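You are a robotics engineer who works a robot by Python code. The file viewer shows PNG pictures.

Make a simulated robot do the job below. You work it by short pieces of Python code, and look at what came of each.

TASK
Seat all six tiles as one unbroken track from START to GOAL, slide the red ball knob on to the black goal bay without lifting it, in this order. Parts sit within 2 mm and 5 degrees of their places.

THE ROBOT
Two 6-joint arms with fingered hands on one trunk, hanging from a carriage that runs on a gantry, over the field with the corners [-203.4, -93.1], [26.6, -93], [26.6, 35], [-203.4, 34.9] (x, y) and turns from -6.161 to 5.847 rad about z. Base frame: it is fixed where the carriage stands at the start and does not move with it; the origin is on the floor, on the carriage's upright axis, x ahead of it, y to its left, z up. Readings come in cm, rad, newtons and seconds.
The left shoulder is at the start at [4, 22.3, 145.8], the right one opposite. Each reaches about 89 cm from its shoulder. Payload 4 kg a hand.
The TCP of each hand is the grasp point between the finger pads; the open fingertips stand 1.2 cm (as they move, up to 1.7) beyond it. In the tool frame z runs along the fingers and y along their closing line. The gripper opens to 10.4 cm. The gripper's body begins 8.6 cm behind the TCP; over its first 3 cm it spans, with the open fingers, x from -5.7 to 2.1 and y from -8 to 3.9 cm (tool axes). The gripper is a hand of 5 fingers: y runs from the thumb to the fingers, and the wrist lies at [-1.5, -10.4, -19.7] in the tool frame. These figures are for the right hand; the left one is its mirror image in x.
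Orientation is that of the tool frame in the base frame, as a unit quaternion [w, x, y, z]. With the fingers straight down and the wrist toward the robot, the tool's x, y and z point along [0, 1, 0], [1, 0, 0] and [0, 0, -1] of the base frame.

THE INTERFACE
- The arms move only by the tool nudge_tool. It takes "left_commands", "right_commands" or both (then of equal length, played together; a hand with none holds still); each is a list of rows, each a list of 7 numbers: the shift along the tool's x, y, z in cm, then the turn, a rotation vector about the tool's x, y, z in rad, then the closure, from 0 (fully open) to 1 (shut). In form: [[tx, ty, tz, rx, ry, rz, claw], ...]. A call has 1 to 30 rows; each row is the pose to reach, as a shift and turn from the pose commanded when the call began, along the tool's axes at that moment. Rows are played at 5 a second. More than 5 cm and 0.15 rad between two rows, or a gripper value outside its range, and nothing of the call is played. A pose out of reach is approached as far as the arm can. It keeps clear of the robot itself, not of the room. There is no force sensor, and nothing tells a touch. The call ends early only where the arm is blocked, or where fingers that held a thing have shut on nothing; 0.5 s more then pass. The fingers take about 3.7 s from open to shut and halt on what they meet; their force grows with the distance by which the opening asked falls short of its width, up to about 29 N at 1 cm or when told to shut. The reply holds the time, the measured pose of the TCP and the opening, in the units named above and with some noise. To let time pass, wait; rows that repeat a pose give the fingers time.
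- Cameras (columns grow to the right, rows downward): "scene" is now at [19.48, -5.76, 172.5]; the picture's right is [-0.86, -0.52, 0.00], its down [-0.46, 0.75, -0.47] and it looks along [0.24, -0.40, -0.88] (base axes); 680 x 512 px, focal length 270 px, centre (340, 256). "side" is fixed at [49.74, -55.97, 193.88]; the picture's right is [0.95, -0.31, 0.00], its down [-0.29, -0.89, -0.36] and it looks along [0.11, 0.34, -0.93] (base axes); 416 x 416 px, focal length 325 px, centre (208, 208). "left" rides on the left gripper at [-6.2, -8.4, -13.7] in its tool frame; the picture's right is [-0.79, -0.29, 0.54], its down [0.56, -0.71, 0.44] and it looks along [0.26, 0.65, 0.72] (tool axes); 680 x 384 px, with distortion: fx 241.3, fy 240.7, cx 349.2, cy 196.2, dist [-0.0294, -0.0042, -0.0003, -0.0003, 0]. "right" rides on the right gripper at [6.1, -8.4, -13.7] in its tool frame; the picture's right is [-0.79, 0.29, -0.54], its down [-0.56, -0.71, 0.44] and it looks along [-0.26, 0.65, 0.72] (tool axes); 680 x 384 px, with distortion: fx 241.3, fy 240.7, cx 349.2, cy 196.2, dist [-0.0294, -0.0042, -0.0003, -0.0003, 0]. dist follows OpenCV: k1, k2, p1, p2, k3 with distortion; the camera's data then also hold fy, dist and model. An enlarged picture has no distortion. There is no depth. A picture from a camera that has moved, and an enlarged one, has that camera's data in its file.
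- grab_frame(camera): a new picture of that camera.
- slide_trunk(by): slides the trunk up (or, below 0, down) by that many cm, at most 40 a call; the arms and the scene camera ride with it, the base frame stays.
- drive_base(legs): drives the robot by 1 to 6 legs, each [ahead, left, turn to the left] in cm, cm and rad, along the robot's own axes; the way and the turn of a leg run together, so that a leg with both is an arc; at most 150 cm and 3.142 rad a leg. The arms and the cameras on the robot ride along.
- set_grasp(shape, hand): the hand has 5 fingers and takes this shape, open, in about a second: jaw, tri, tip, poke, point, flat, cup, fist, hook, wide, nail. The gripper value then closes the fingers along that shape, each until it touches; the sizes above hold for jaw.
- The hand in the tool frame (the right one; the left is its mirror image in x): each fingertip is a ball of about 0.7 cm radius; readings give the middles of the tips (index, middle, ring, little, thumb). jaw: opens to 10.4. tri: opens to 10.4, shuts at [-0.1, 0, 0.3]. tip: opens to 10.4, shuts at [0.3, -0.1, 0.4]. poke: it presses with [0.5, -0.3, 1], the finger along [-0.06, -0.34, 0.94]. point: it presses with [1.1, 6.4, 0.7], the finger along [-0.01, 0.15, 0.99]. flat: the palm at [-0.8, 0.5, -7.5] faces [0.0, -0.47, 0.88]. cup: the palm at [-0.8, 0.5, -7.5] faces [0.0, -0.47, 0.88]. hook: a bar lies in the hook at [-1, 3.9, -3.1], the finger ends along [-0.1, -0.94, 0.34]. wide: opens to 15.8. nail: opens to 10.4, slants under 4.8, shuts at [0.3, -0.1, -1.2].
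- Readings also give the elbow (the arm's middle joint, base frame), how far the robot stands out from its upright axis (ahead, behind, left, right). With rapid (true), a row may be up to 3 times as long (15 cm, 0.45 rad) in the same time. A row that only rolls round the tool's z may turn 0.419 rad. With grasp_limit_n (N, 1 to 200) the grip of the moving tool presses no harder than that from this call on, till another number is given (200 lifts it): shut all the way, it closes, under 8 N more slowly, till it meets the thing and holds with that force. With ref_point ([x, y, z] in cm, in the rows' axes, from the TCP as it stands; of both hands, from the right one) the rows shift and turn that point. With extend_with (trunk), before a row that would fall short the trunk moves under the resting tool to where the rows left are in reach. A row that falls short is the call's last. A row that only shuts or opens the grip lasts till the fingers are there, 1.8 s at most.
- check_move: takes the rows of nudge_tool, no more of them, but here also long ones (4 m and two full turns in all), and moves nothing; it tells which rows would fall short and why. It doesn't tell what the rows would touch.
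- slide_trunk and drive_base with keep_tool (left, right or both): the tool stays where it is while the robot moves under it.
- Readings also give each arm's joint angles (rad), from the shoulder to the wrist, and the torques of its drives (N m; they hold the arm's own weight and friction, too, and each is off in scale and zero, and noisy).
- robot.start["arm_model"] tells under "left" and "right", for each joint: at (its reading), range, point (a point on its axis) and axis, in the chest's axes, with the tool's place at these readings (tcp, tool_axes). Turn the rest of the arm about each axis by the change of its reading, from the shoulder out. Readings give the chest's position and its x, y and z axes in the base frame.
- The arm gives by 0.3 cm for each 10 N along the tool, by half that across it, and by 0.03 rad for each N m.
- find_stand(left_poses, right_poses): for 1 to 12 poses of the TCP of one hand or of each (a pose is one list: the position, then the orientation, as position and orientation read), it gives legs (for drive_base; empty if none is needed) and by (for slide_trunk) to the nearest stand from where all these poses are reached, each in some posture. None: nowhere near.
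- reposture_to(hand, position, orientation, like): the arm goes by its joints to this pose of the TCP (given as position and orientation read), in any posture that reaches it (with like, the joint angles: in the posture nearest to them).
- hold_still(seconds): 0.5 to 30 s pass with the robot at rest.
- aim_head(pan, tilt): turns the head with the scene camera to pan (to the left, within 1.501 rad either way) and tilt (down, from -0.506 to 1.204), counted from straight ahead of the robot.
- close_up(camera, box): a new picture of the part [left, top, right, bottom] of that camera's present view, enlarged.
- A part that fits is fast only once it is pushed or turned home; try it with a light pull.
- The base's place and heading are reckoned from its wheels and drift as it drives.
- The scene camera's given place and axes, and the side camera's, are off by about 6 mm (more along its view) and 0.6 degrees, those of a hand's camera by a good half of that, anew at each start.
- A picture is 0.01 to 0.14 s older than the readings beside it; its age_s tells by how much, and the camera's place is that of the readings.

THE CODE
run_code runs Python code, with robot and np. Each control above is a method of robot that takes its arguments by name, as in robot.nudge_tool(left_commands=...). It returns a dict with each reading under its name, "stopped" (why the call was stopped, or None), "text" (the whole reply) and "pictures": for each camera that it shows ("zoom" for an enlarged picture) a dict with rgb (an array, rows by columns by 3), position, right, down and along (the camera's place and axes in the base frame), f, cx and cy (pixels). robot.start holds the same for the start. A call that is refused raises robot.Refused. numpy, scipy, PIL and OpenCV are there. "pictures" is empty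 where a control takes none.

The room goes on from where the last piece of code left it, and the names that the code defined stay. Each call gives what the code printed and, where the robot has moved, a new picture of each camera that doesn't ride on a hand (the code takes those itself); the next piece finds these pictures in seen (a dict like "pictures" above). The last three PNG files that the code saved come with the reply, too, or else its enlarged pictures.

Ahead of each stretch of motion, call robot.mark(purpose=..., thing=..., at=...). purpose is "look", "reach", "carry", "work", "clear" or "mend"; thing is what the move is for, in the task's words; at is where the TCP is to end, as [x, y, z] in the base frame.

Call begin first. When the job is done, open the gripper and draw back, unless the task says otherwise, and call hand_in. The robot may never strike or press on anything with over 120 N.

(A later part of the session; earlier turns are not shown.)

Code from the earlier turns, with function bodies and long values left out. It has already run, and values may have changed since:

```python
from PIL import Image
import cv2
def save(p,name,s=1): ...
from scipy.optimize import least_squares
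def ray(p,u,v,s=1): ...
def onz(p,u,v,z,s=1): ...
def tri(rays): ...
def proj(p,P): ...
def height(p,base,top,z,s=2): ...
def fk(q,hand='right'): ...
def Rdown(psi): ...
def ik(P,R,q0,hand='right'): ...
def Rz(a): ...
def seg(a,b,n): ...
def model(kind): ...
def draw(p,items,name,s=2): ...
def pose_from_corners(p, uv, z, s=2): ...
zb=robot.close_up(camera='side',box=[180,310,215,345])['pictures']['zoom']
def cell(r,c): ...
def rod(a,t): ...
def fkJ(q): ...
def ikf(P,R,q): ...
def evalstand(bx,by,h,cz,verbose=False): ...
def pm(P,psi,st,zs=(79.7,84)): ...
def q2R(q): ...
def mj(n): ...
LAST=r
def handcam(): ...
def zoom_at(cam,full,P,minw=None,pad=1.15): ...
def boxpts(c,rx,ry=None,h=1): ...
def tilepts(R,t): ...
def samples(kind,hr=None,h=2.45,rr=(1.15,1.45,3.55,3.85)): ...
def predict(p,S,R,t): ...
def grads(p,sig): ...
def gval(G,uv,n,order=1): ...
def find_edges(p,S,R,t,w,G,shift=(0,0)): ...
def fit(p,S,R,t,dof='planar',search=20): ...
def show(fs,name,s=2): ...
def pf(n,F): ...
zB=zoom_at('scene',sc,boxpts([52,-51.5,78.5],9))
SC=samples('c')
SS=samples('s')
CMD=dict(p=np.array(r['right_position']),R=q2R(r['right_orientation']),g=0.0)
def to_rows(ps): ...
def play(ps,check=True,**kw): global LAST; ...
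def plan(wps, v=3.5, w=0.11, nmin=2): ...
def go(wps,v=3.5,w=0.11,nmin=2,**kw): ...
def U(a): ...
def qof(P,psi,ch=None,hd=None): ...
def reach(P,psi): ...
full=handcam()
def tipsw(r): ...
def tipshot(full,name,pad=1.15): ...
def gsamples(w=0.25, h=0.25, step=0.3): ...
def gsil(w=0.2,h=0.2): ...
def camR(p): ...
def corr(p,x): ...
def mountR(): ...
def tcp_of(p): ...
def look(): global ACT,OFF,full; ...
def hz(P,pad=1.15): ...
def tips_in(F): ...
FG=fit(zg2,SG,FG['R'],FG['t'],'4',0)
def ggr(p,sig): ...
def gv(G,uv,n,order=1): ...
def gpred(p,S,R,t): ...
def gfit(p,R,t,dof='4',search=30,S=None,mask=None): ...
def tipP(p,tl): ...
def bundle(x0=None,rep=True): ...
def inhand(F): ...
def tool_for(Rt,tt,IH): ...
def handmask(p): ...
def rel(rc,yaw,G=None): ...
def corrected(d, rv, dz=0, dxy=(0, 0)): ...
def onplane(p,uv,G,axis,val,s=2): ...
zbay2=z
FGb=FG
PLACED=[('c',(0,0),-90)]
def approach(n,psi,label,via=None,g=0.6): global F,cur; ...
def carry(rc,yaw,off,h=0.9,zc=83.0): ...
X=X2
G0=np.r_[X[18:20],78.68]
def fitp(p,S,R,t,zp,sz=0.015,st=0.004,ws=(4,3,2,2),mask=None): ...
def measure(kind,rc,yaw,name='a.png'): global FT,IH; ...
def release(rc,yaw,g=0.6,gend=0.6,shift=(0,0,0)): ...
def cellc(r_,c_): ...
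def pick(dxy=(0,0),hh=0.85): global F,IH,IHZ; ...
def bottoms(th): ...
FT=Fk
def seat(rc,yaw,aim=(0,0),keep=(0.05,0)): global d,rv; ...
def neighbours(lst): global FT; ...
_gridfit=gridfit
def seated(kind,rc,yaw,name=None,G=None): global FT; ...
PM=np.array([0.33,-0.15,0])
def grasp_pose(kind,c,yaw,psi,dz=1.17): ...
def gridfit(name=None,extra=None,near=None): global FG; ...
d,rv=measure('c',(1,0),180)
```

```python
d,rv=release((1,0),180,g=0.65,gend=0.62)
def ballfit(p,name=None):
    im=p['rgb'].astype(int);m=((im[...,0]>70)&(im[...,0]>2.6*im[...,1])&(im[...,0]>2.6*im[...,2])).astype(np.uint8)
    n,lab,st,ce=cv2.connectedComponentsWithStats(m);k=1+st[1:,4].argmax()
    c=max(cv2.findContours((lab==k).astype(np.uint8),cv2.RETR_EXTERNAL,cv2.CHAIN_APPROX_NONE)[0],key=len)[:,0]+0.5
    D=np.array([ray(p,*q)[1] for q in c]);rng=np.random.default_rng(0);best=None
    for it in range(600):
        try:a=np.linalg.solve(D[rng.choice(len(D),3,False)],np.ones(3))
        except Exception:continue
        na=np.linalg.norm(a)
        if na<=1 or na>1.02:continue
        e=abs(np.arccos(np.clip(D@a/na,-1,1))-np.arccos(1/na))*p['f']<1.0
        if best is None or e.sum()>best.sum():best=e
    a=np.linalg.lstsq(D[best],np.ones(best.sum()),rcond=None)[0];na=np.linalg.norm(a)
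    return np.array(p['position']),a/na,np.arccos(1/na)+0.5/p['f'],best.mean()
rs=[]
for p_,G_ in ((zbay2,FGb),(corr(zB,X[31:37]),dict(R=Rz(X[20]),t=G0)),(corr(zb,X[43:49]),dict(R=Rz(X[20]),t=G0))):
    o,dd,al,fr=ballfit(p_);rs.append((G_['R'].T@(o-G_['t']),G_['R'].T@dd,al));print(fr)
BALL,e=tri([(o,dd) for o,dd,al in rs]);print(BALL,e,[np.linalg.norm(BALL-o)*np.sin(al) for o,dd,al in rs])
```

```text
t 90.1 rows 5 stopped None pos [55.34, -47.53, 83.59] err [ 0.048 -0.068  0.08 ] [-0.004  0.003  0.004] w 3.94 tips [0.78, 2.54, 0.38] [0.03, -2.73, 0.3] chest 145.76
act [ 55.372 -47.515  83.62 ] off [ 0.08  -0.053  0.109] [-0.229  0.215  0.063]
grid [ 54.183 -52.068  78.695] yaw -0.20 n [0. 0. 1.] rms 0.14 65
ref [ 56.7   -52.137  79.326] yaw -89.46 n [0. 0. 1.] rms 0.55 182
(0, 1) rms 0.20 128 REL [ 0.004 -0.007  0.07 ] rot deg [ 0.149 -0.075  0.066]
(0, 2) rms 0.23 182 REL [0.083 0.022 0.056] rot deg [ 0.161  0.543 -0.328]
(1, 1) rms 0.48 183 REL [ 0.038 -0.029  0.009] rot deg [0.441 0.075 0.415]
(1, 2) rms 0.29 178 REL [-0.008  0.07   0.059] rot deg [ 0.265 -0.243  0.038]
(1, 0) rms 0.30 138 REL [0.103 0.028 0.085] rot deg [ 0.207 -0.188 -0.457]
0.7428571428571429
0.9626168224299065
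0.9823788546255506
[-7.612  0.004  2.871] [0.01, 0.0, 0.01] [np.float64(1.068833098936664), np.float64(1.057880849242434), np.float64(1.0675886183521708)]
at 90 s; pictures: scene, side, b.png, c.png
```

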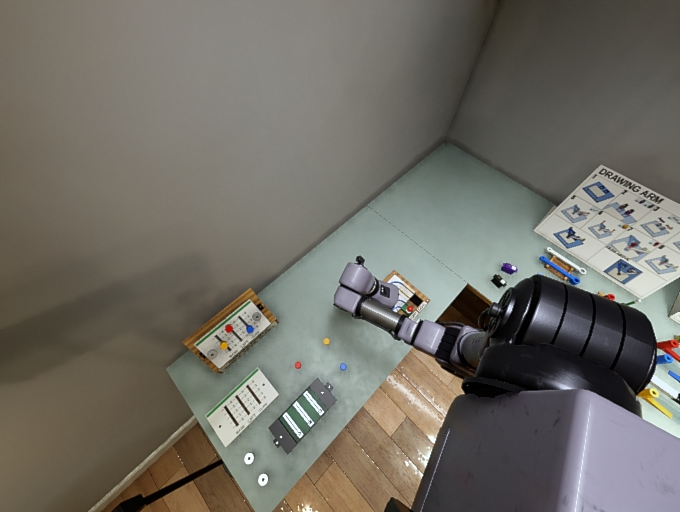

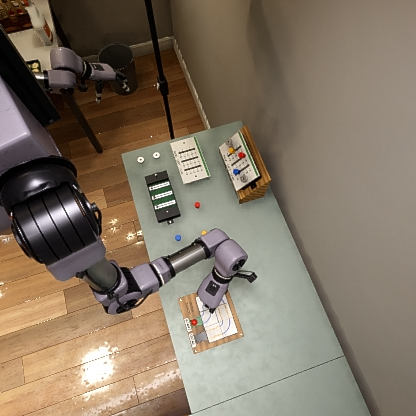

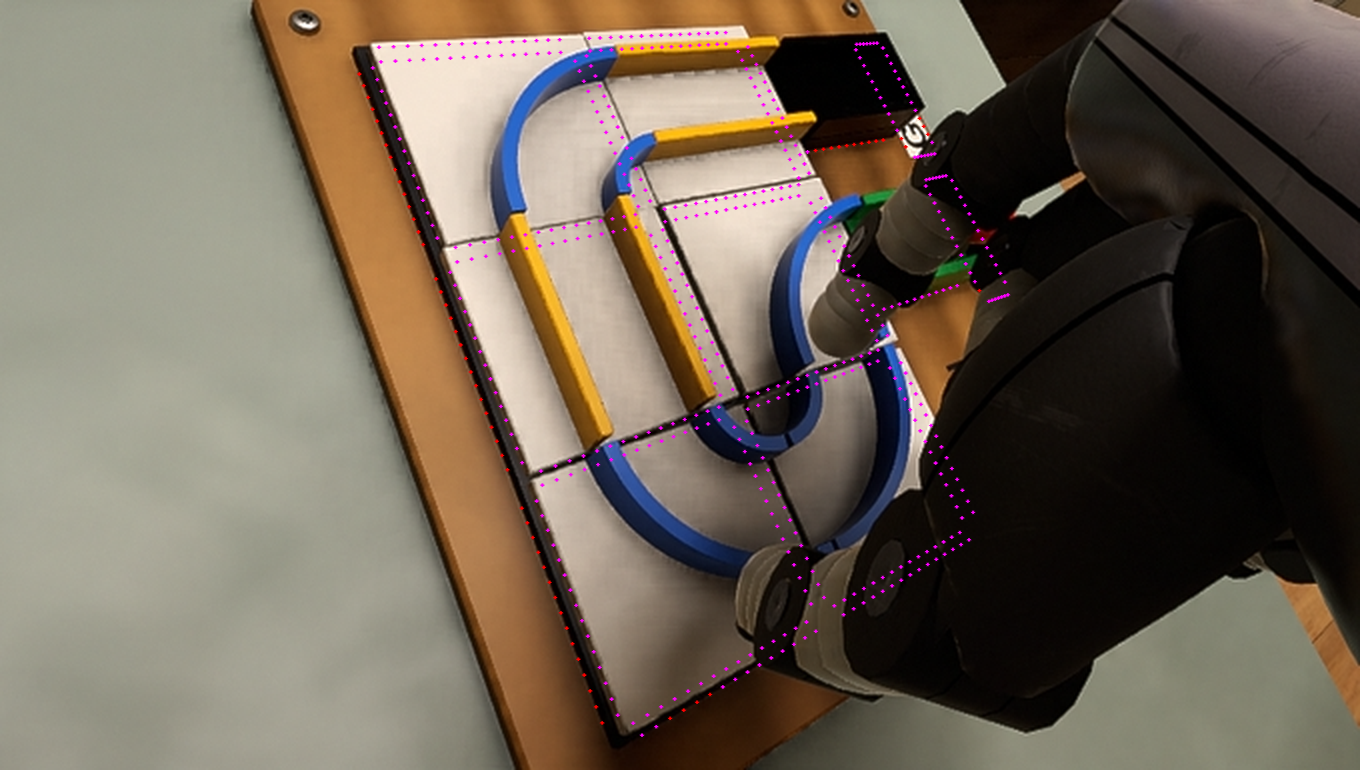

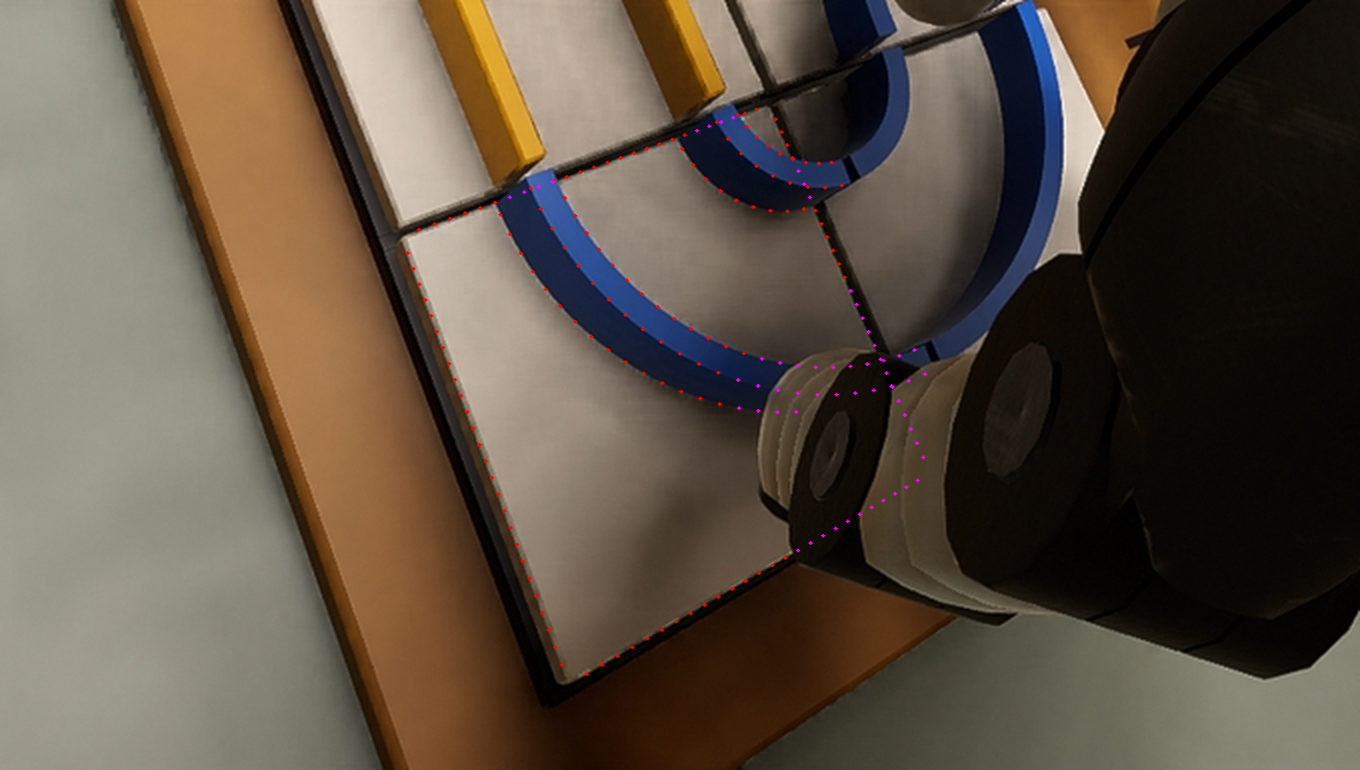

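```python
gridfit=lambda name=None,extra=None,near=None:_gridfit(name,extra,None)
GB=np.array([54.11,-52.06,78.70]);GYB=-0.1;KOFF=np.array([0.05,0.03,0.15])
psi=-115;RK=Rdown(psi);BT=np.array([0.32,-0.1,0.44])
def bw(b): return GB+Rz(GYB)@np.array(b)
for b in ([-7.6,0,6],[-7.6,0,3.3],[0,5,3.3],[2.5,0,3.3],[0,-5,3.3],[-7.7,-5,3.3],[-7.7,-5,12]): print(qof(bw(b),psi)[0])
pk=bw(BALL)-RK@BT
robot.mark(purpose='reach',thing='red ball knob',at=list(pk))
pk=pk-KOFF
r=go([(pk+[4,2,3.2],Rdown(-126),0.62),(pk+[0,0,2.1],RK,0.62)],v=2.2,w=0.12)
look();gridfit('b.png')
RB=1.065
def ballnow(name,guess):
    z=hz(boxpts(np.array(guess)-[0,0,2.3],1.9,h=3.4),1.1);save(z,name,2);o,dd,al,fr=ballfit(z);P=o+dd*RB/np.sin(al)
    P2=o+dd*(FG['t'][2]+BALL[2]-o[2])/dd[2]
    print('ball by size',FG['R'].T@(P-FG['t']),'by height',FG['R'].T@(P2-FG['t']),'in tool',ACT[1].T@(P-ACT[0]),ACT[1].T@(P2-ACT[0]),round(fr,2));return P,P2
P,P2=ballnow('a.png',bw(BALL))
for k_,rc_,y_ in PLACED: seated(k_,rc_,y_)
```

```text
[-0.537  0.198  0.     1.758 -0.287 -1.671  2.36 ]
[-0.502  0.179  0.     1.647 -0.305 -1.594  2.374]
[-0.264  0.084  0.     1.502 -0.403 -1.669  2.313]
[-0.225  0.214  0.     1.442 -0.275 -1.643  2.302]
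[-0.325  0.329  0.     1.48  -0.157 -1.589  2.329]
[-0.542  0.315  0.     1.629 -0.169 -1.544  2.405]
[-0.68   0.463  0.     1.984 -0.032 -1.778  2.468]
t 91.8 rows 7 stopped None pos [46.18, -51.87, 84.15] err [0.064 0.158 0.189] [-0.001  0.006 -0.003] w 3.94 tips [0.89, 2.56, 0.44] [0.03, -2.73, 0.3] chest 145.77
act [ 46.168 -51.811  84.242] off [0.052 0.217 0.281] [-0.018  0.381 -0.175]
grid [ 54.052 -51.914  78.831] yaw -0.19 n [0. 0. 1.] rms 0.12 65
ball by size [-9.645 -1.543 -1.086] by height [-7.537 -0.241  2.871] in tool [-0.873  2.193  6.51 ] [0.465 0.134 2.538] 0.28
(0, 0) rms 0.30 177 REL [ 0.006  0.021 -0.087] rot deg [ 0.472  0.039 -0.422]
(0, 1) rms 0.27 167 REL [-0.042 -0.056  0.002] rot deg [ 0.427 -0.248  0.153]
(0, 2) rms 0.33 192 REL [ 0.025 -0.082 -0.094] rot deg [-0.145  0.025  0.206]
(1, 1) rms 0.26 174 REL [ 0.029 -0.033 -0.046] rot deg [ 0.258 -0.133  0.65 ]
(1, 2) rms 0.25 194 REL [-0.024  0.01  -0.058] rot deg [ 0.239 -0.033  0.206]
(1, 0) rms 0.28 164 REL [ 0.048  0.007 -0.074] rot deg [ 0.213 -0.237 -0.095]
at 92 s; pictures: scene, side, b.png, a.png
```

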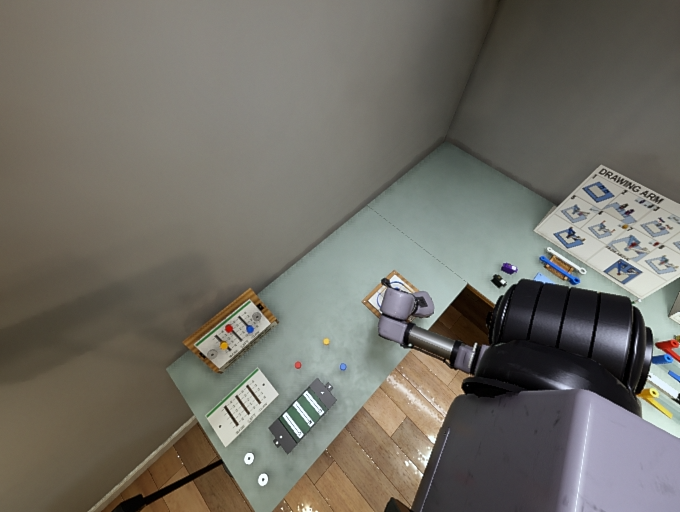

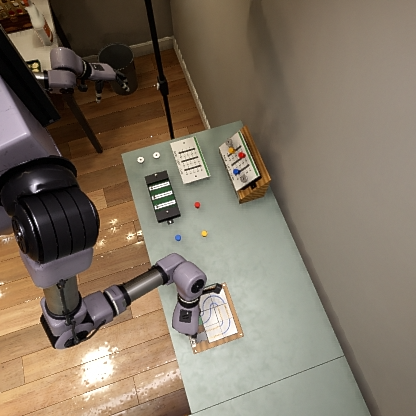

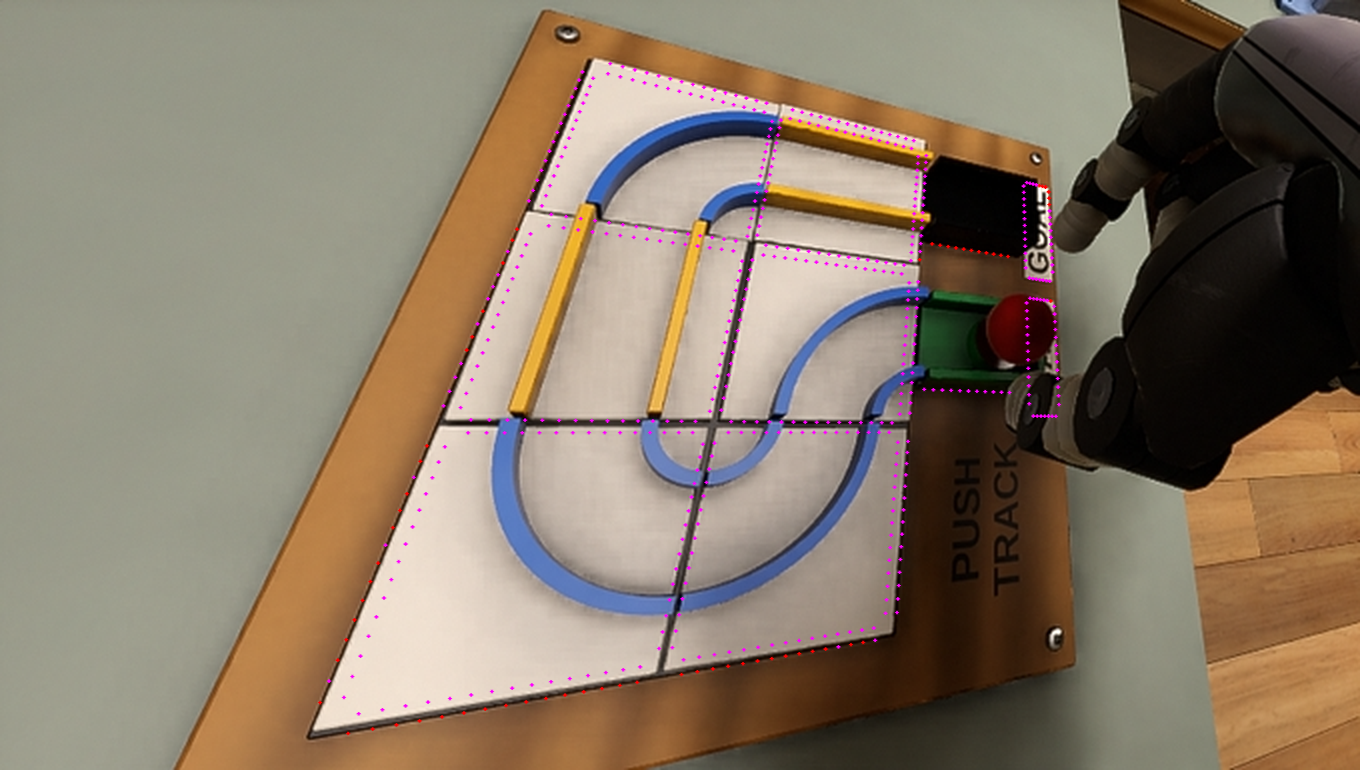

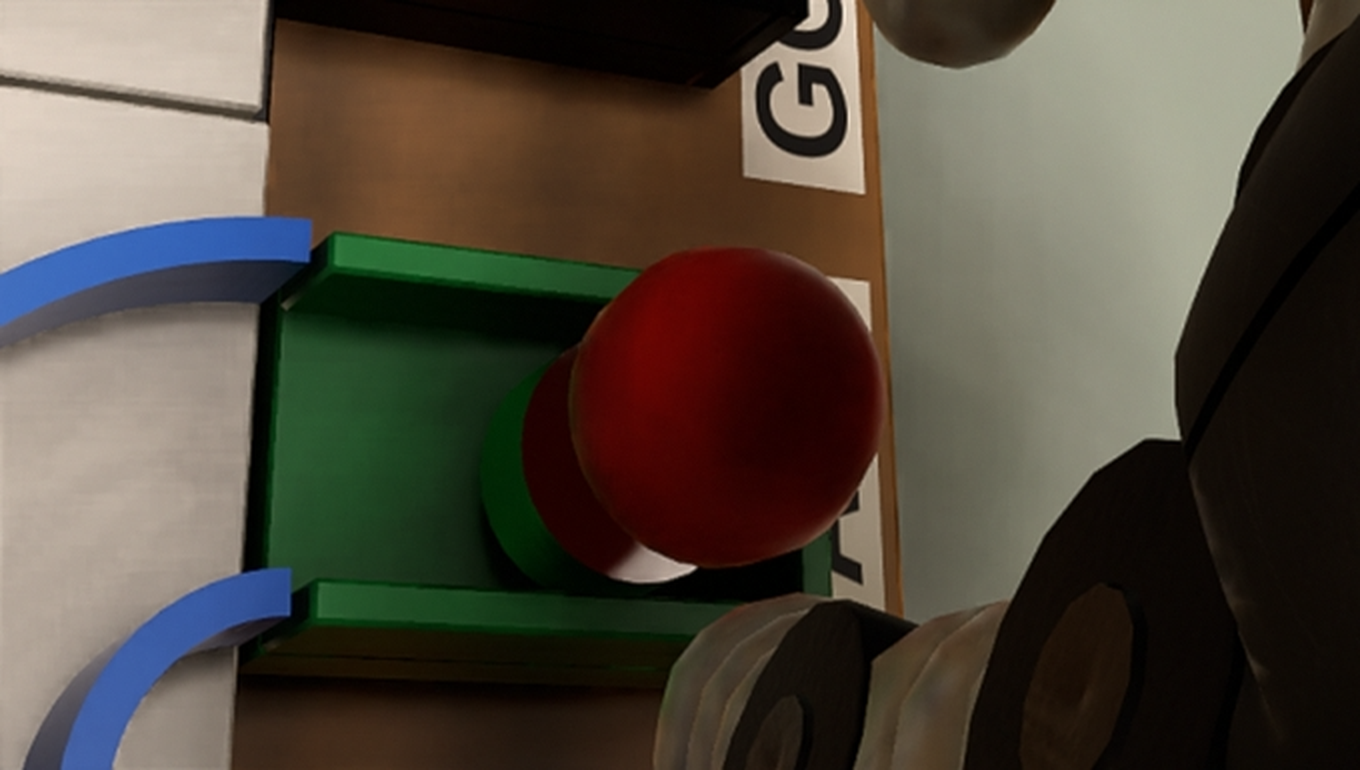

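```python
def ballfit2(p,P0):
    # edge fit of the ball's outline, start from a guess
    G=grads(p,1.0);o=np.array(p['position']);P=np.array(P0,float)
    for w in (12,7,4,3):
        dd=P-o;L=np.linalg.norm(dd);dd/=L;a=np.cross(dd,[0,0,1]);a/=np.linalg.norm(a);b=np.cross(dd,a);th=np.linspace(0,2*np.pi,120,endpoint=False)[:,None]
        al=np.arcsin(RB/L);uv=proj(p,o+dd*np.cos(al)+np.sin(al)*(a*np.cos(th)+b*np.sin(th)));n=uv-uv.mean(0);n/=np.linalg.norm(n,axis=1)[:,None]
        s=np.arange(-w,w+.01,.25);g=gval(G,uv[:,None]+s[None,:,None]*n[:,None],n[:,None]+0*s[None,:,None]);ok=g.max(1)>4
        D=np.array([ray(p,*q)[1] for q in (uv+s[g.argmax(1)][:,None]*n)[ok]])
        def f(x):
            v=x-o;L_=np.linalg.norm(v);return np.r_[(np.arccos(np.clip(D@v/L_,-1,1))-np.arcsin(RB/L_))*p['f'],(x[2]-P0[2])*3]
        r_=least_squares(f,P,loss='cauchy',f_scale=w/5);P=r_.x
    return P,float((abs(r_.fun)<1).sum()/120)
def ballnow(name,guess):
    z=hz(boxpts(np.array(guess)-[0,0,2.3],1.9,h=3.4),1.1);save(z,name,2);P,fr=ballfit2(z,guess);o=z['position']
    P2=o+(P-o)*(FG['t'][2]+BALL[2]-o[2])/(P-o)[2]
    print('ball by size',FG['R'].T@(P-FG['t']),'by height',FG['R'].T@(P2-FG['t']),'in tool',ACT[1].T@(P-ACT[0]),ACT[1].T@(P2-ACT[0]),round(fr,2));return P,P2
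TOFF={(0,0):(0.04,0.035),(0,1):(-0.05,-0.05),(0,2):(0.035,-0.04),(1,1):(0.035,-0.03),(1,2):(-0.04,0.03),(1,0):(0.05,0.0)}
def boardby(lst):
    global FG
    ts=[]
    for k_,rc_,y_ in PLACED:
        if rc_ in lst:
            seated(k_,rc_,y_);ts.append(FT['t']-FG['R']@(cellc(*rc_)+np.r_[TOFF[rc_],-0.01]))
    FG=dict(FG);FG['t']=np.median(ts,axis=0);print('board',FG['t'])
boardby(TOFF)
RB=1.1
P,P2=ballnow('a.png',FG['t']+FG['R']@BALL)
bt=ACT[1].T@(P2-ACT[0]);print(bt)
if abs(bt-[0.32,-0.1,2.55]).max()<0.3:
    p=CMD['p']+RK@(bt-BT)
    r=play(plan([(p+[0,0,0.7],RK,0.62),(p,RK,0.66)],v=0.8)+[(p,RK,1.0)],grasp_limit_n=7)
    look();gridfit('b.png');boardby(TOFF);P,P2=ballnow('a.png',FG['t']+FG['R']@BALL)
```

```text
(0, 0) rms 0.33 177 REL [ 0.006  0.021 -0.087] rot deg [ 0.465  0.044 -0.418]
(0, 1) rms 0.27 167 REL [-0.042 -0.056  0.001] rot deg [ 0.421 -0.244  0.157]
(0, 2) rms 0.30 192 REL [ 0.027 -0.08  -0.091] rot deg [-0.138  0.058  0.178]
(1, 1) rms 0.27 174 REL [ 0.029 -0.033 -0.046] rot deg [ 0.231 -0.138  0.648]
(1, 2) rms 0.25 194 REL [-0.024  0.01  -0.058] rot deg [ 0.244 -0.034  0.208]
(1, 0) rms 0.29 164 REL [ 0.048  0.007 -0.074] rot deg [ 0.214 -0.24  -0.095]
board [ 54.048 -51.924  78.775]
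ball by size [-7.744 -0.1    2.593] by height [-7.595 -0.013  2.871] in tool [0.22  0.104 2.874] [ 0.316 -0.038  2.594] 0.68
[ 0.316 -0.038  2.594]
t 94.7 rows 6 stopped None pos [46.02, -52.07, 82.05] err [-0.067  0.012  0.243] [-0.003  0.007 -0.005] w 1.74 tips [0.67, 1.43, 0.43] [-0.1, -1.54, 0.35] chest 145.77
act [ 46.198 -51.988  81.9  ] off [0.112 0.095 0.093] [-0.005  0.375 -0.3  ]
grid [ 54.215 -51.994  78.67 ] yaw -0.22 n [0. 0. 1.] rms 0.11 85
(0, 0) rms 0.24 174 REL [ 0.008  0.019 -0.042] rot deg [ 0.452 -0.157 -0.431]
(0, 1) rms 0.29 171 REL [-0.042 -0.057  0.017] rot deg [ 0.358 -0.261  0.144]
(0, 2) rms 0.32 192 REL [ 0.018 -0.067 -0.063] rot deg [-0.148 -0.142  0.252]
(1, 1) rms 0.26 178 REL [ 0.028 -0.04  -0.026] rot deg [ 0.365 -0.095  0.64 ]
(1, 2) rms 0.26 194 REL [-0.028  0.012 -0.031] rot deg [0.329 0.004 0.219]
(1, 0) rms 0.28 164 REL [ 0.045  0.003 -0.052] rot deg [ 0.374  0.02  -0.078]
board [ 54.209 -52.007  78.644]
ball by size [-7.777 -0.208  2.722] by height [-7.685 -0.153  2.871] in tool [0.298 0.078 0.533] [ 0.357 -0.011  0.383] 0.68
at 95 s; pictures: scene, side, b.png, a.png
```

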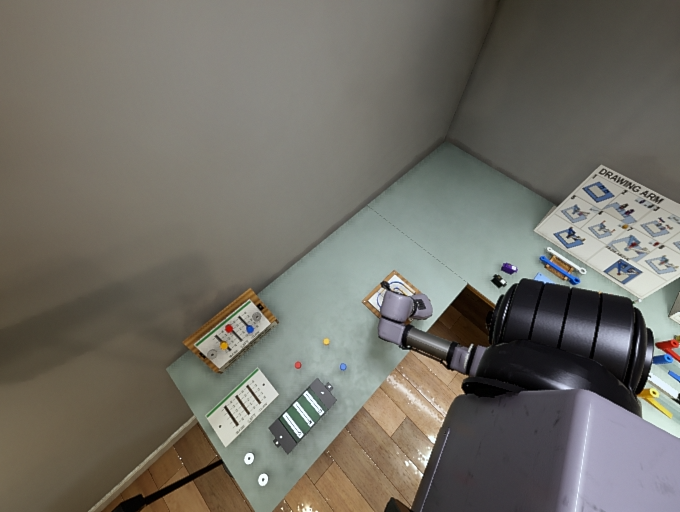

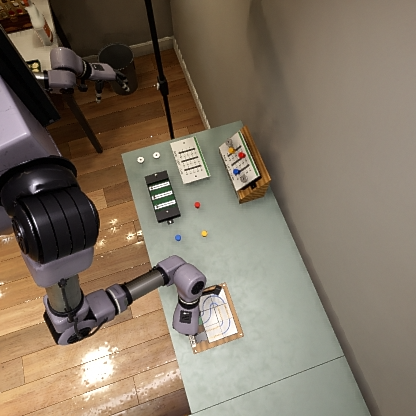

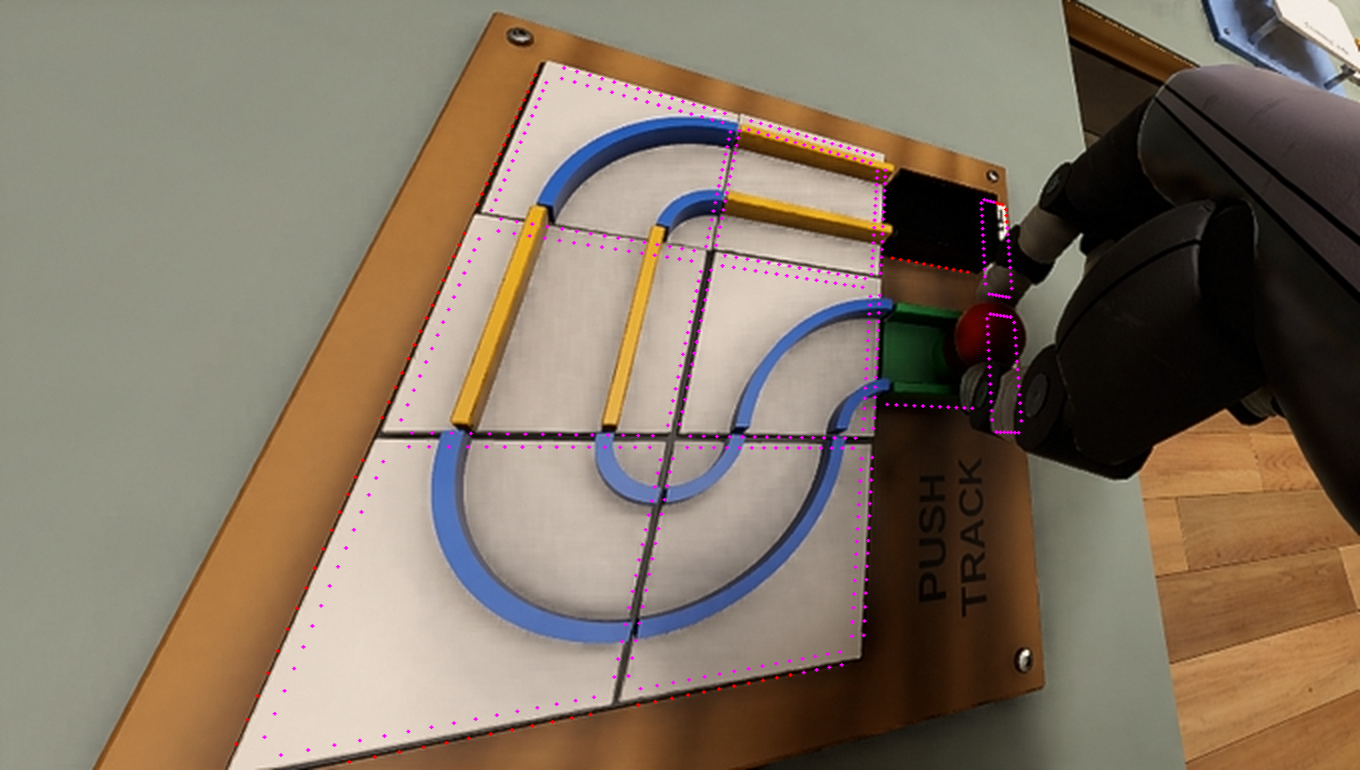

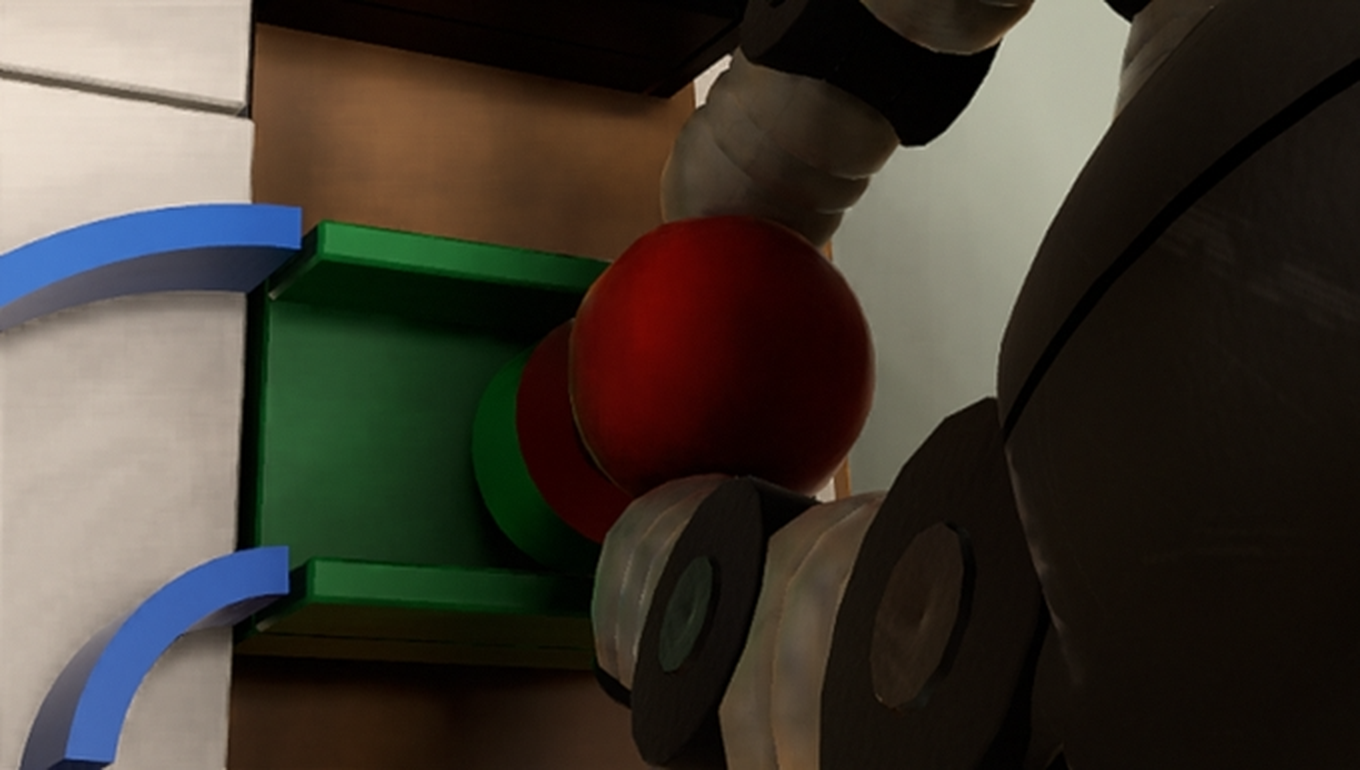

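```python
zk=hz(boxpts(FG['t']+FG['R']@BALL-[0,0,2.3],1.9,h=3.4),1.1)
def bright(p,name,box=None,s=2,gm=0.55):
    im=(255*(p['rgb']/255.)**gm).astype(np.uint8);Image.fromarray(im).resize((im.shape[1]*s,im.shape[0]*s),Image.LANCZOS).save(name)
def knobdraw(p,b,name,rf=0.9):
    q=dict(p);q['rgb']=(255*(p['rgb']/255.)**0.55).astype(np.uint8);th=np.linspace(0,2*np.pi,60)
    L=[('k',np.c_[b[0]+rf*np.cos(th),b[1]+rf*np.sin(th),0*th+z]) for z in (0.6,1.4)]
    draw(q,[(L,FG['R'],FG['t'],(255,255,0))],name)
pts=np.array([onplane(zk,q,FG,2,0.6) for q in [(473,450),(483,395),(515,356),(490,515),(540,560)]])[:,:2]
s=least_squares(lambda x:np.linalg.norm(pts-x[:2],axis=1)-x[2],[-7.6,0,0.9]);print(pts,s.x)
knobdraw(zk,[-7.685,-0.153],'a.png')
```

```text
[[-6.839 -0.111]
 [-6.923 -0.549]
 [-7.2   -0.891]
 [-6.979  0.373]
 [-7.394  0.684]] [-7.74  -0.152  0.911]
at 95 s; pictures: a.png
```

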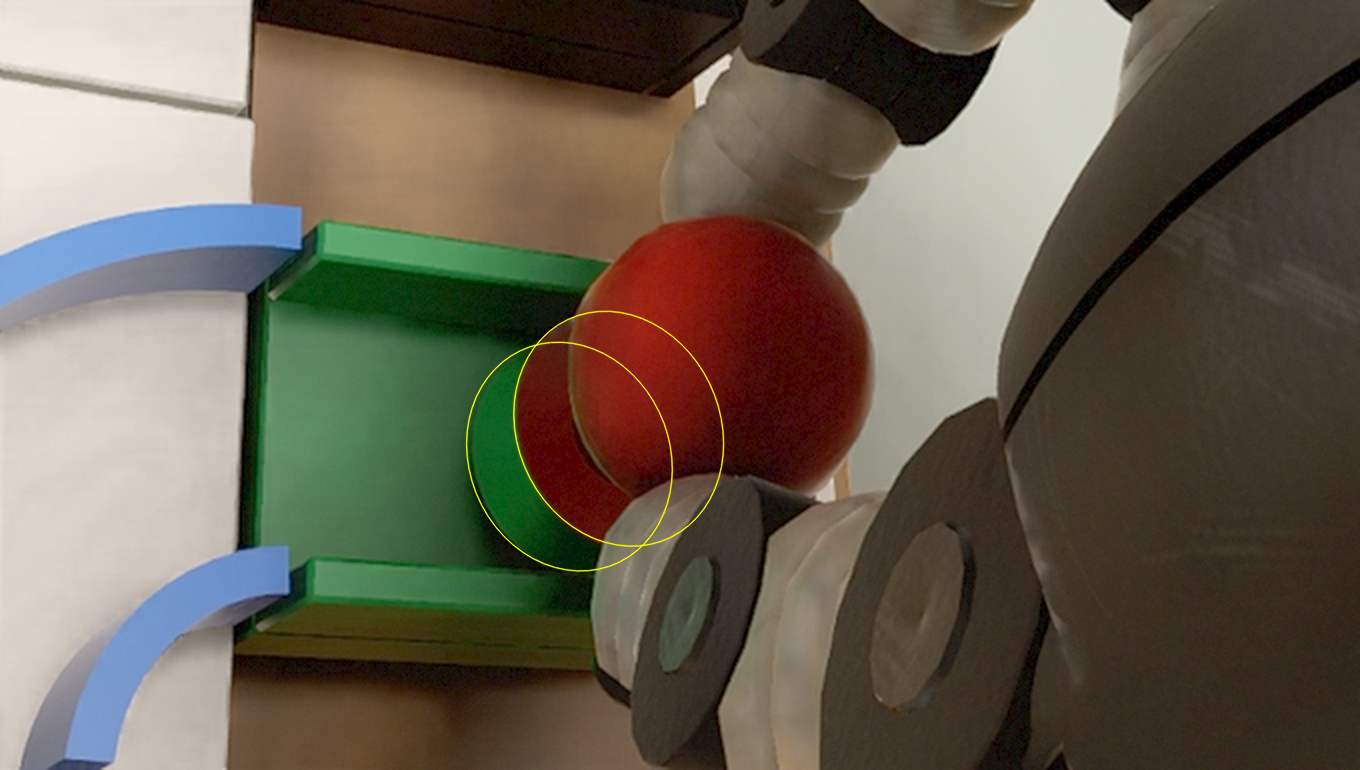

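```python
Q=np.pi/2*2.5
def track(s):
    # s=0 at the start bay's mouth
    if s<0:return np.array([-5+s,0.])
    if s<Q:a=s/2.5;return np.array([-5+2.5*np.sin(a),2.5-2.5*np.cos(a)])
    if s<3*Q:a=(s-Q)/2.5;return np.array([-2.5*np.cos(a),2.5+2.5*np.sin(a)])
    if s<3*Q+5:return np.array([2.5,2.5-(s-3*Q)])
    if s<4*Q+5:a=(s-3*Q-5)/2.5;return np.array([2.5*np.cos(a),-2.5-2.5*np.sin(a)])
    return np.array([-(s-4*Q-5),-5.])
SE=4*Q+5+7.6
def slide(s0,s1,b0,dz=0,step=0.55):
    n=int(np.ceil((s1-s0)/step))+1;sp=np.ones(n);sp[0]=sp[-1]=0.5;ss=s0+(s1-s0)*np.cumsum(sp)/sp.sum()
    e=track(s0)-b0;p0=CMD['p'].copy()
    return play([(p0+Rz(GYB)@np.r_[track(s)-track(s0)+e*min(1,(i+1)/3),dz*min(1,(i+1)/3)],RK,1.0) for i,s in enumerate(ss)])
BIN=ACT[1].T@(P2-ACT[0])
def check(lst):
    look();gridfit('b.png');boardby(lst);g=ACT[0]+ACT[1]@BIN;print('by hand',FG['R'].T@(g-FG['t']))
    P,P2=ballnow('a.png',g);o=full['position'];P3=o+(P-o)*(g[2]-o[2])/(P-o)[2];b=FG['R'].T@(P3-FG['t']);print('ball',b)
    knobdraw(hz(boxpts(g-[0,0,2.3],2.2,h=3.4),1.1),b,'a.png');print(LAST['right_joint torques']);return b
robot.mark(purpose='work',thing='red ball knob, along the track to the goal bay',at=list(bw([-7.6,-5,BALL[2]])-RK@BT))
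r=slide(-2.7,Q,np.array([-7.70,-0.15]),dz=0.05)
b=check([(1,1),(1,2),(1,0),(0,2)])
```

```text
t 97.9 rows 14 stopped None pos [51.39, -49.44, 81.89] err [0.099 0.002 0.033] [-0.003  0.007 -0.005] w 1.78 tips [0.67, 1.43, 0.43] [-0.1, -1.54, 0.35] chest 145.77
act [ 51.498 -49.503  81.889] off [ 0.207 -0.062  0.032] [-0.052  0.345 -0.274]
grid [ 52.999 -52.041  63.785] yaw -0.18 n [0. 0. 1.] rms 0.08 90
(0, 2) rms 0.16 48 REL [ 0.218  0.14  -0.205] rot deg [ 2.409  3.941 -0.733]
(1, 1) rms 0.18 54 REL [-0.175 -0.052 -0.83 ] rot deg [-7.682 -0.226  0.649]
(1, 2) rms 0.11 53 REL [-0.107  0.401  0.505] rot deg [1.265 0.428 0.51 ]
(1, 0) rms 0.11 63 REL [-0.116 -0.147 -0.286] rot deg [-0.313 -0.425 -0.094]
board [ 52.883 -51.962  63.549]
by hand [-1.067  2.312 17.955]
ball by size [-1.129  2.264 17.894] by height [-10.409  -3.266   2.871] in tool [0.321 0.059 0.444] [-5.661  8.951 15.528] 0.51
ball [-1.092  2.286 17.955]
[0.8, 3.69, -0.74, 3.25, -1.48, -0.3, 0.02]
at 98 s; pictures: scene, side, b.png, a.png
```

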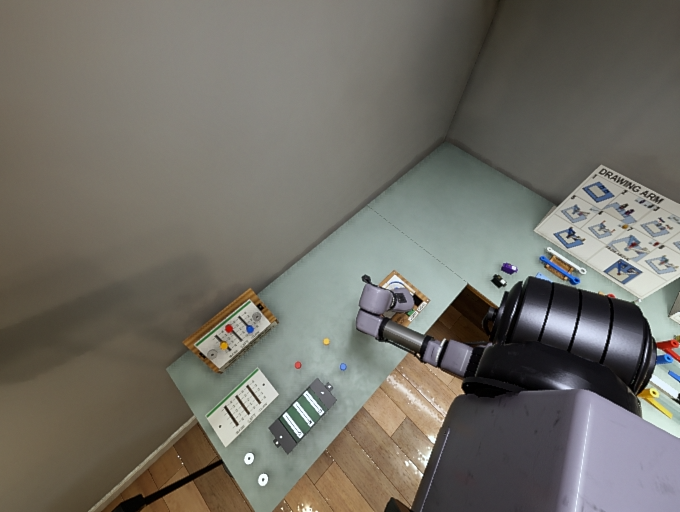

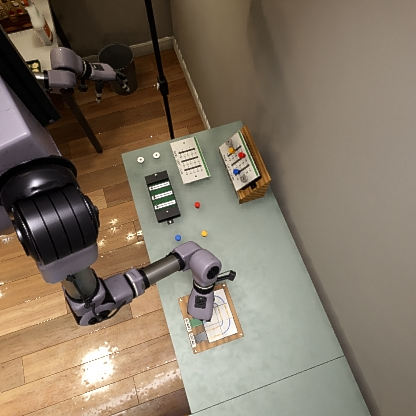

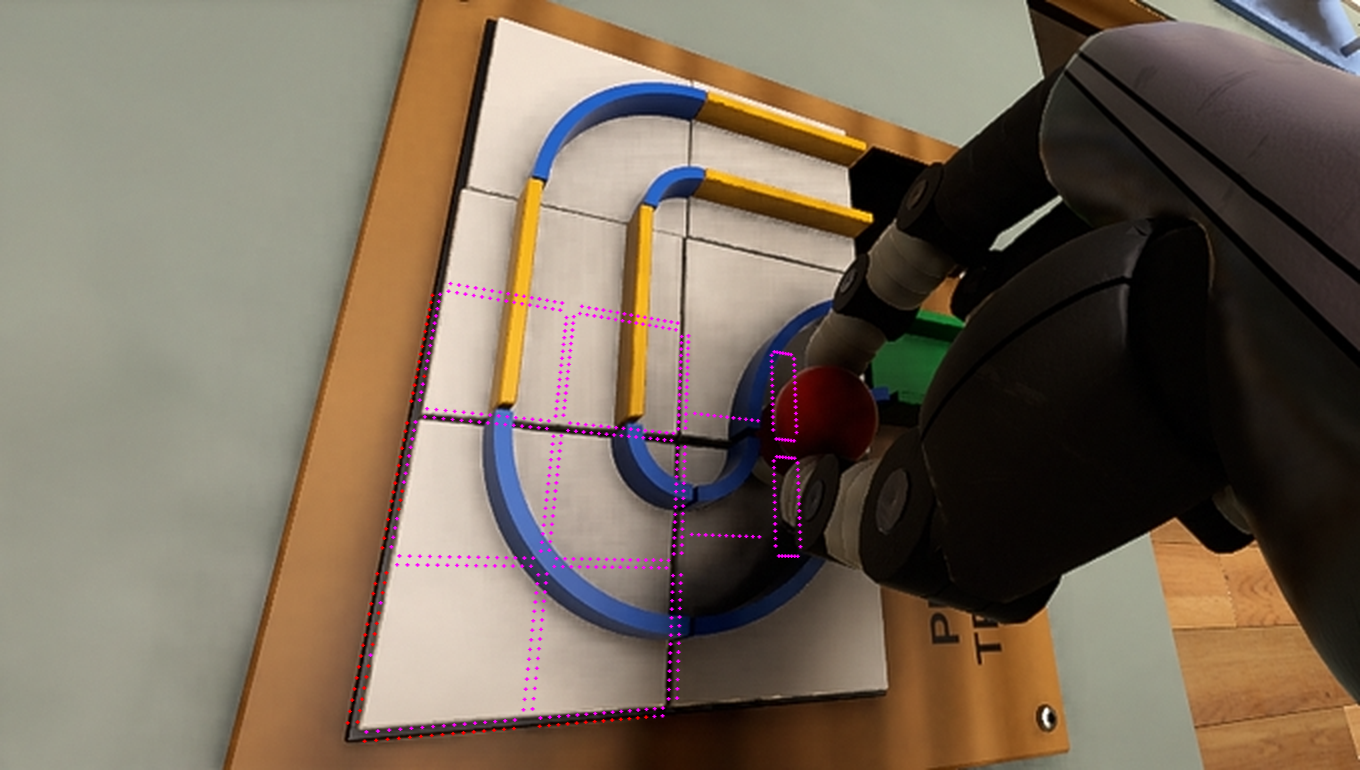

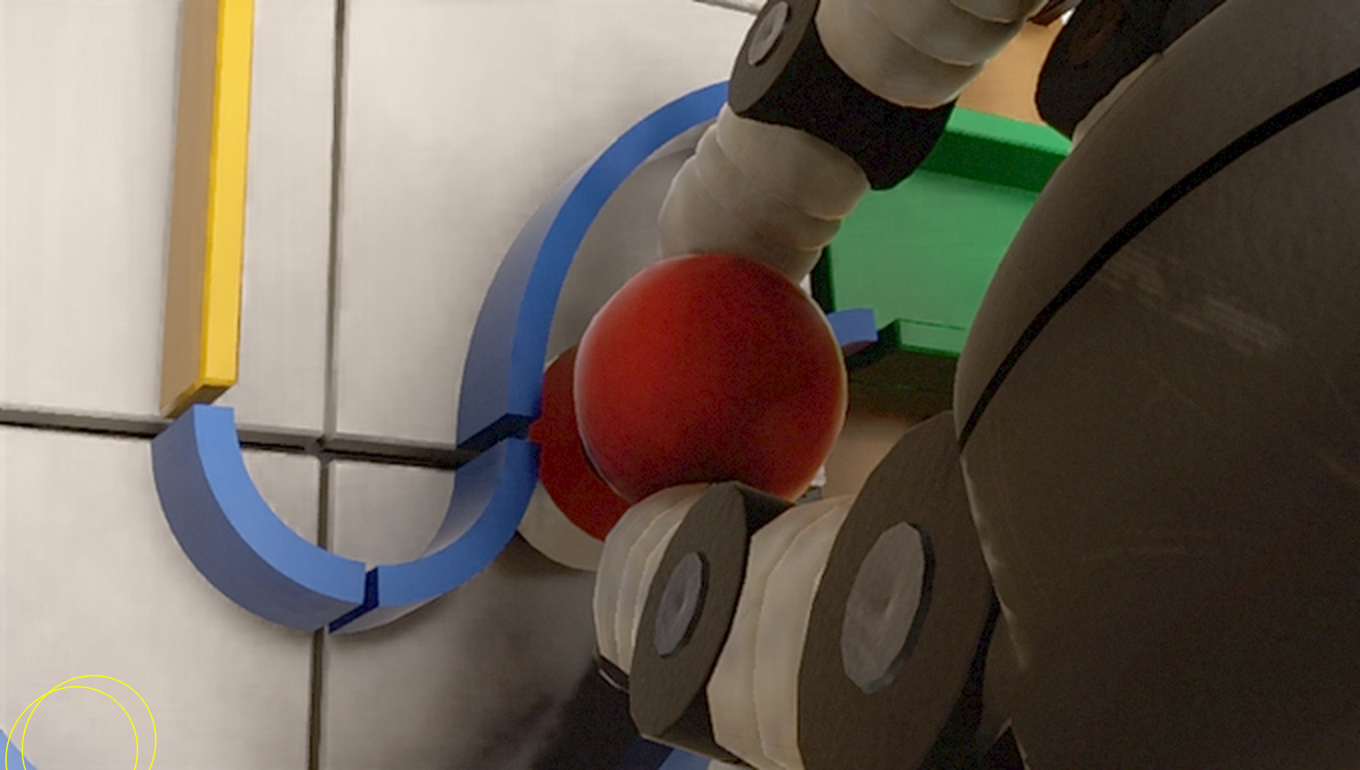

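```python
def boardinit(rc=(1,2)):
    global FG
    k_,rc_,y_=[q for q in PLACED if q[1]==rc][0];t=bw(cellc(*rc));Rt=Rz(GYB+y_)
    z=hz(tilepts(Rt,t),1.25);F_=fit(z,{'c':SC,'s':SS}[k_],Rt,t,'planar',24)
    FG=dict(R=Rz(-0.18),t=F_['t']-Rz(-0.18)@(cellc(*rc)+np.r_[TOFF[rc],0]))
def check(lst):
    look();boardinit(lst[0]);boardby(lst);g=ACT[0]+ACT[1]@BIN;print('by hand',FG['R'].T@(g-FG['t']))
    P,P2=ballnow('a.png',g);o=full['position'];P3=o+(P-o)*(g[2]-o[2])/(P-o)[2];b=FG['R'].T@(P3-FG['t']);print('ball',b)
    knobdraw(hz(boxpts(g-[0,0,2.3],2.2,h=3.4),1.1),b,'a.png');print(LAST['right_joint torques']);return b
b=check([(1,2),(1,1),(1,0),(0,2)])
```

```text
act [ 51.498 -49.503  81.889] off [ 0.207 -0.062  0.032] [-0.052  0.345 -0.274]
(0, 2) rms 0.36 164 REL [ 0.041 -0.061 -0.023] rot deg [ 0.116  0.72  -0.288]
(1, 1) rms 0.46 188 REL [ 0.012 -0.036  0.014] rot deg [ 0.373 -0.176  0.62 ]
(1, 2) rms 0.39 175 REL [-0.039  0.03   0.004] rot deg [ 0.32  -0.225  0.266]
(1, 0) rms 0.33 191 REL [ 0.021 -0.006  0.019] rot deg [ 0.402 -0.264 -0.15 ]
board [ 54.128 -52.069  78.719]
by hand [-2.312  2.416  2.786]
ball by size [-2.374  2.366  2.726] by height [-2.284  2.419  2.871] in tool [0.323 0.06  0.443] [ 0.381 -0.026  0.297] 0.54
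ball [-2.337  2.388  2.786]
[0.8, 3.69, -0.74, 3.25, -1.48, -0.3, 0.02]
at 98 s; pictures: a.png
```

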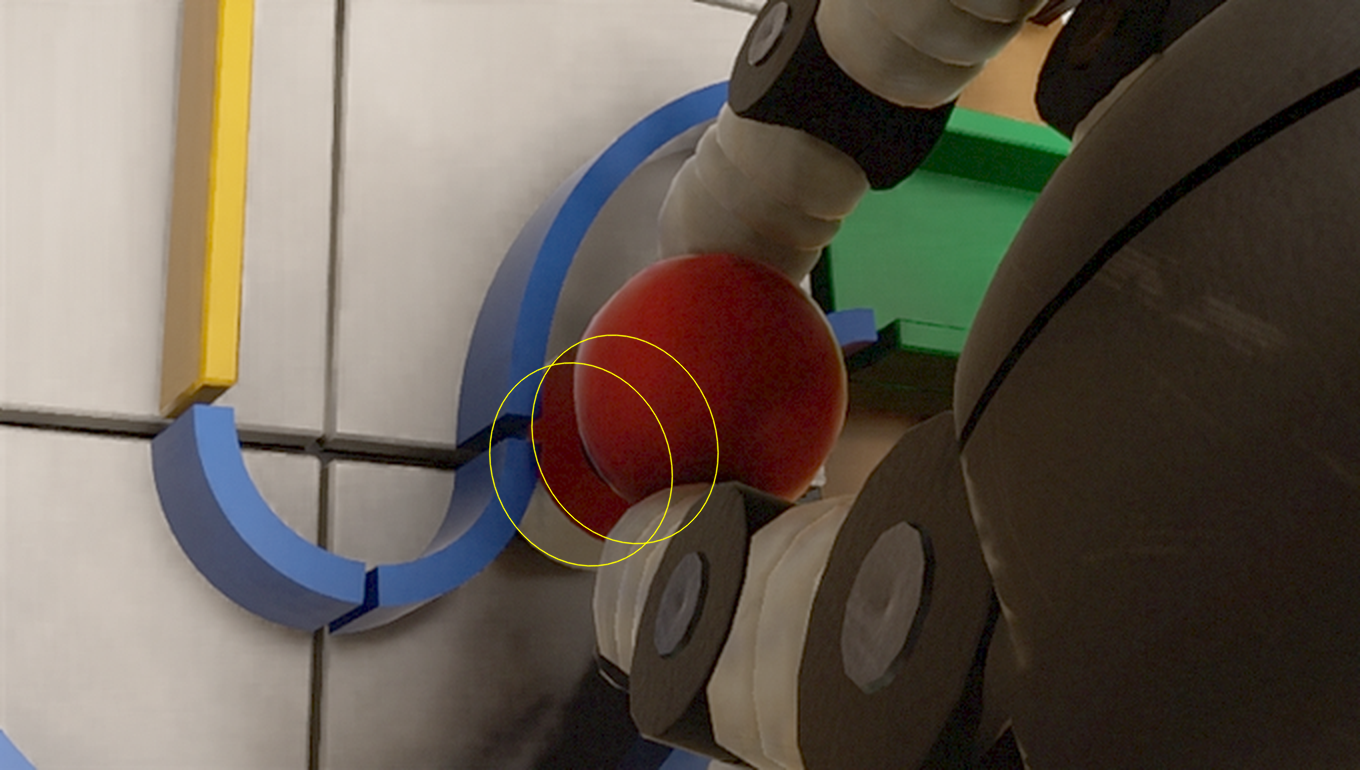

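```python
r=slide(Q,3*Q+1.0,np.array([-2.39,2.46]),dz=0.04)
b=check([(1,2),(1,0)]);print(track(3*Q+1))
z=hz(boxpts(bw([0,0,0.6]),5.2,7.7),1.05);bright(z,'b.png',gm=0.7)
```

```text
t 101.9 rows 18 stopped None pos [56.15, -50.46, 81.85] err [-0.029 -0.05  -0.047] [-0.001  0.006 -0.005] w 1.73 tips [0.67, 1.43, 0.43] [-0.04, -1.59, 0.28] chest 145.77
act [ 56.185 -50.485  81.945] off [ 0.005 -0.075  0.048] [ 0.009  0.35  -0.296]
(1, 2) rms 0.31 159 REL [-0.011  0.068  0.049] rot deg [ 0.233 -0.195  0.344]
(1, 0) rms 0.22 138 REL [0.092 0.015 0.11 ] rot deg [ 0.031 -0.49  -0.019]
board [ 54.086 -52.051  78.789]
by hand [2.42  1.431 2.771]
ball by size [2.333 1.362 2.63 ] by height [2.482 1.45  2.871] in tool [0.309 0.088 0.524] [ 0.405 -0.054  0.282] 0.74
ball [2.42  1.413 2.771]
[1.94, 5.34, -0.69, 3.53, -1.42, -0.34, 0.02]
[2.5 1.5]
at 102 s; pictures: scene, side, a.png, b.png
```

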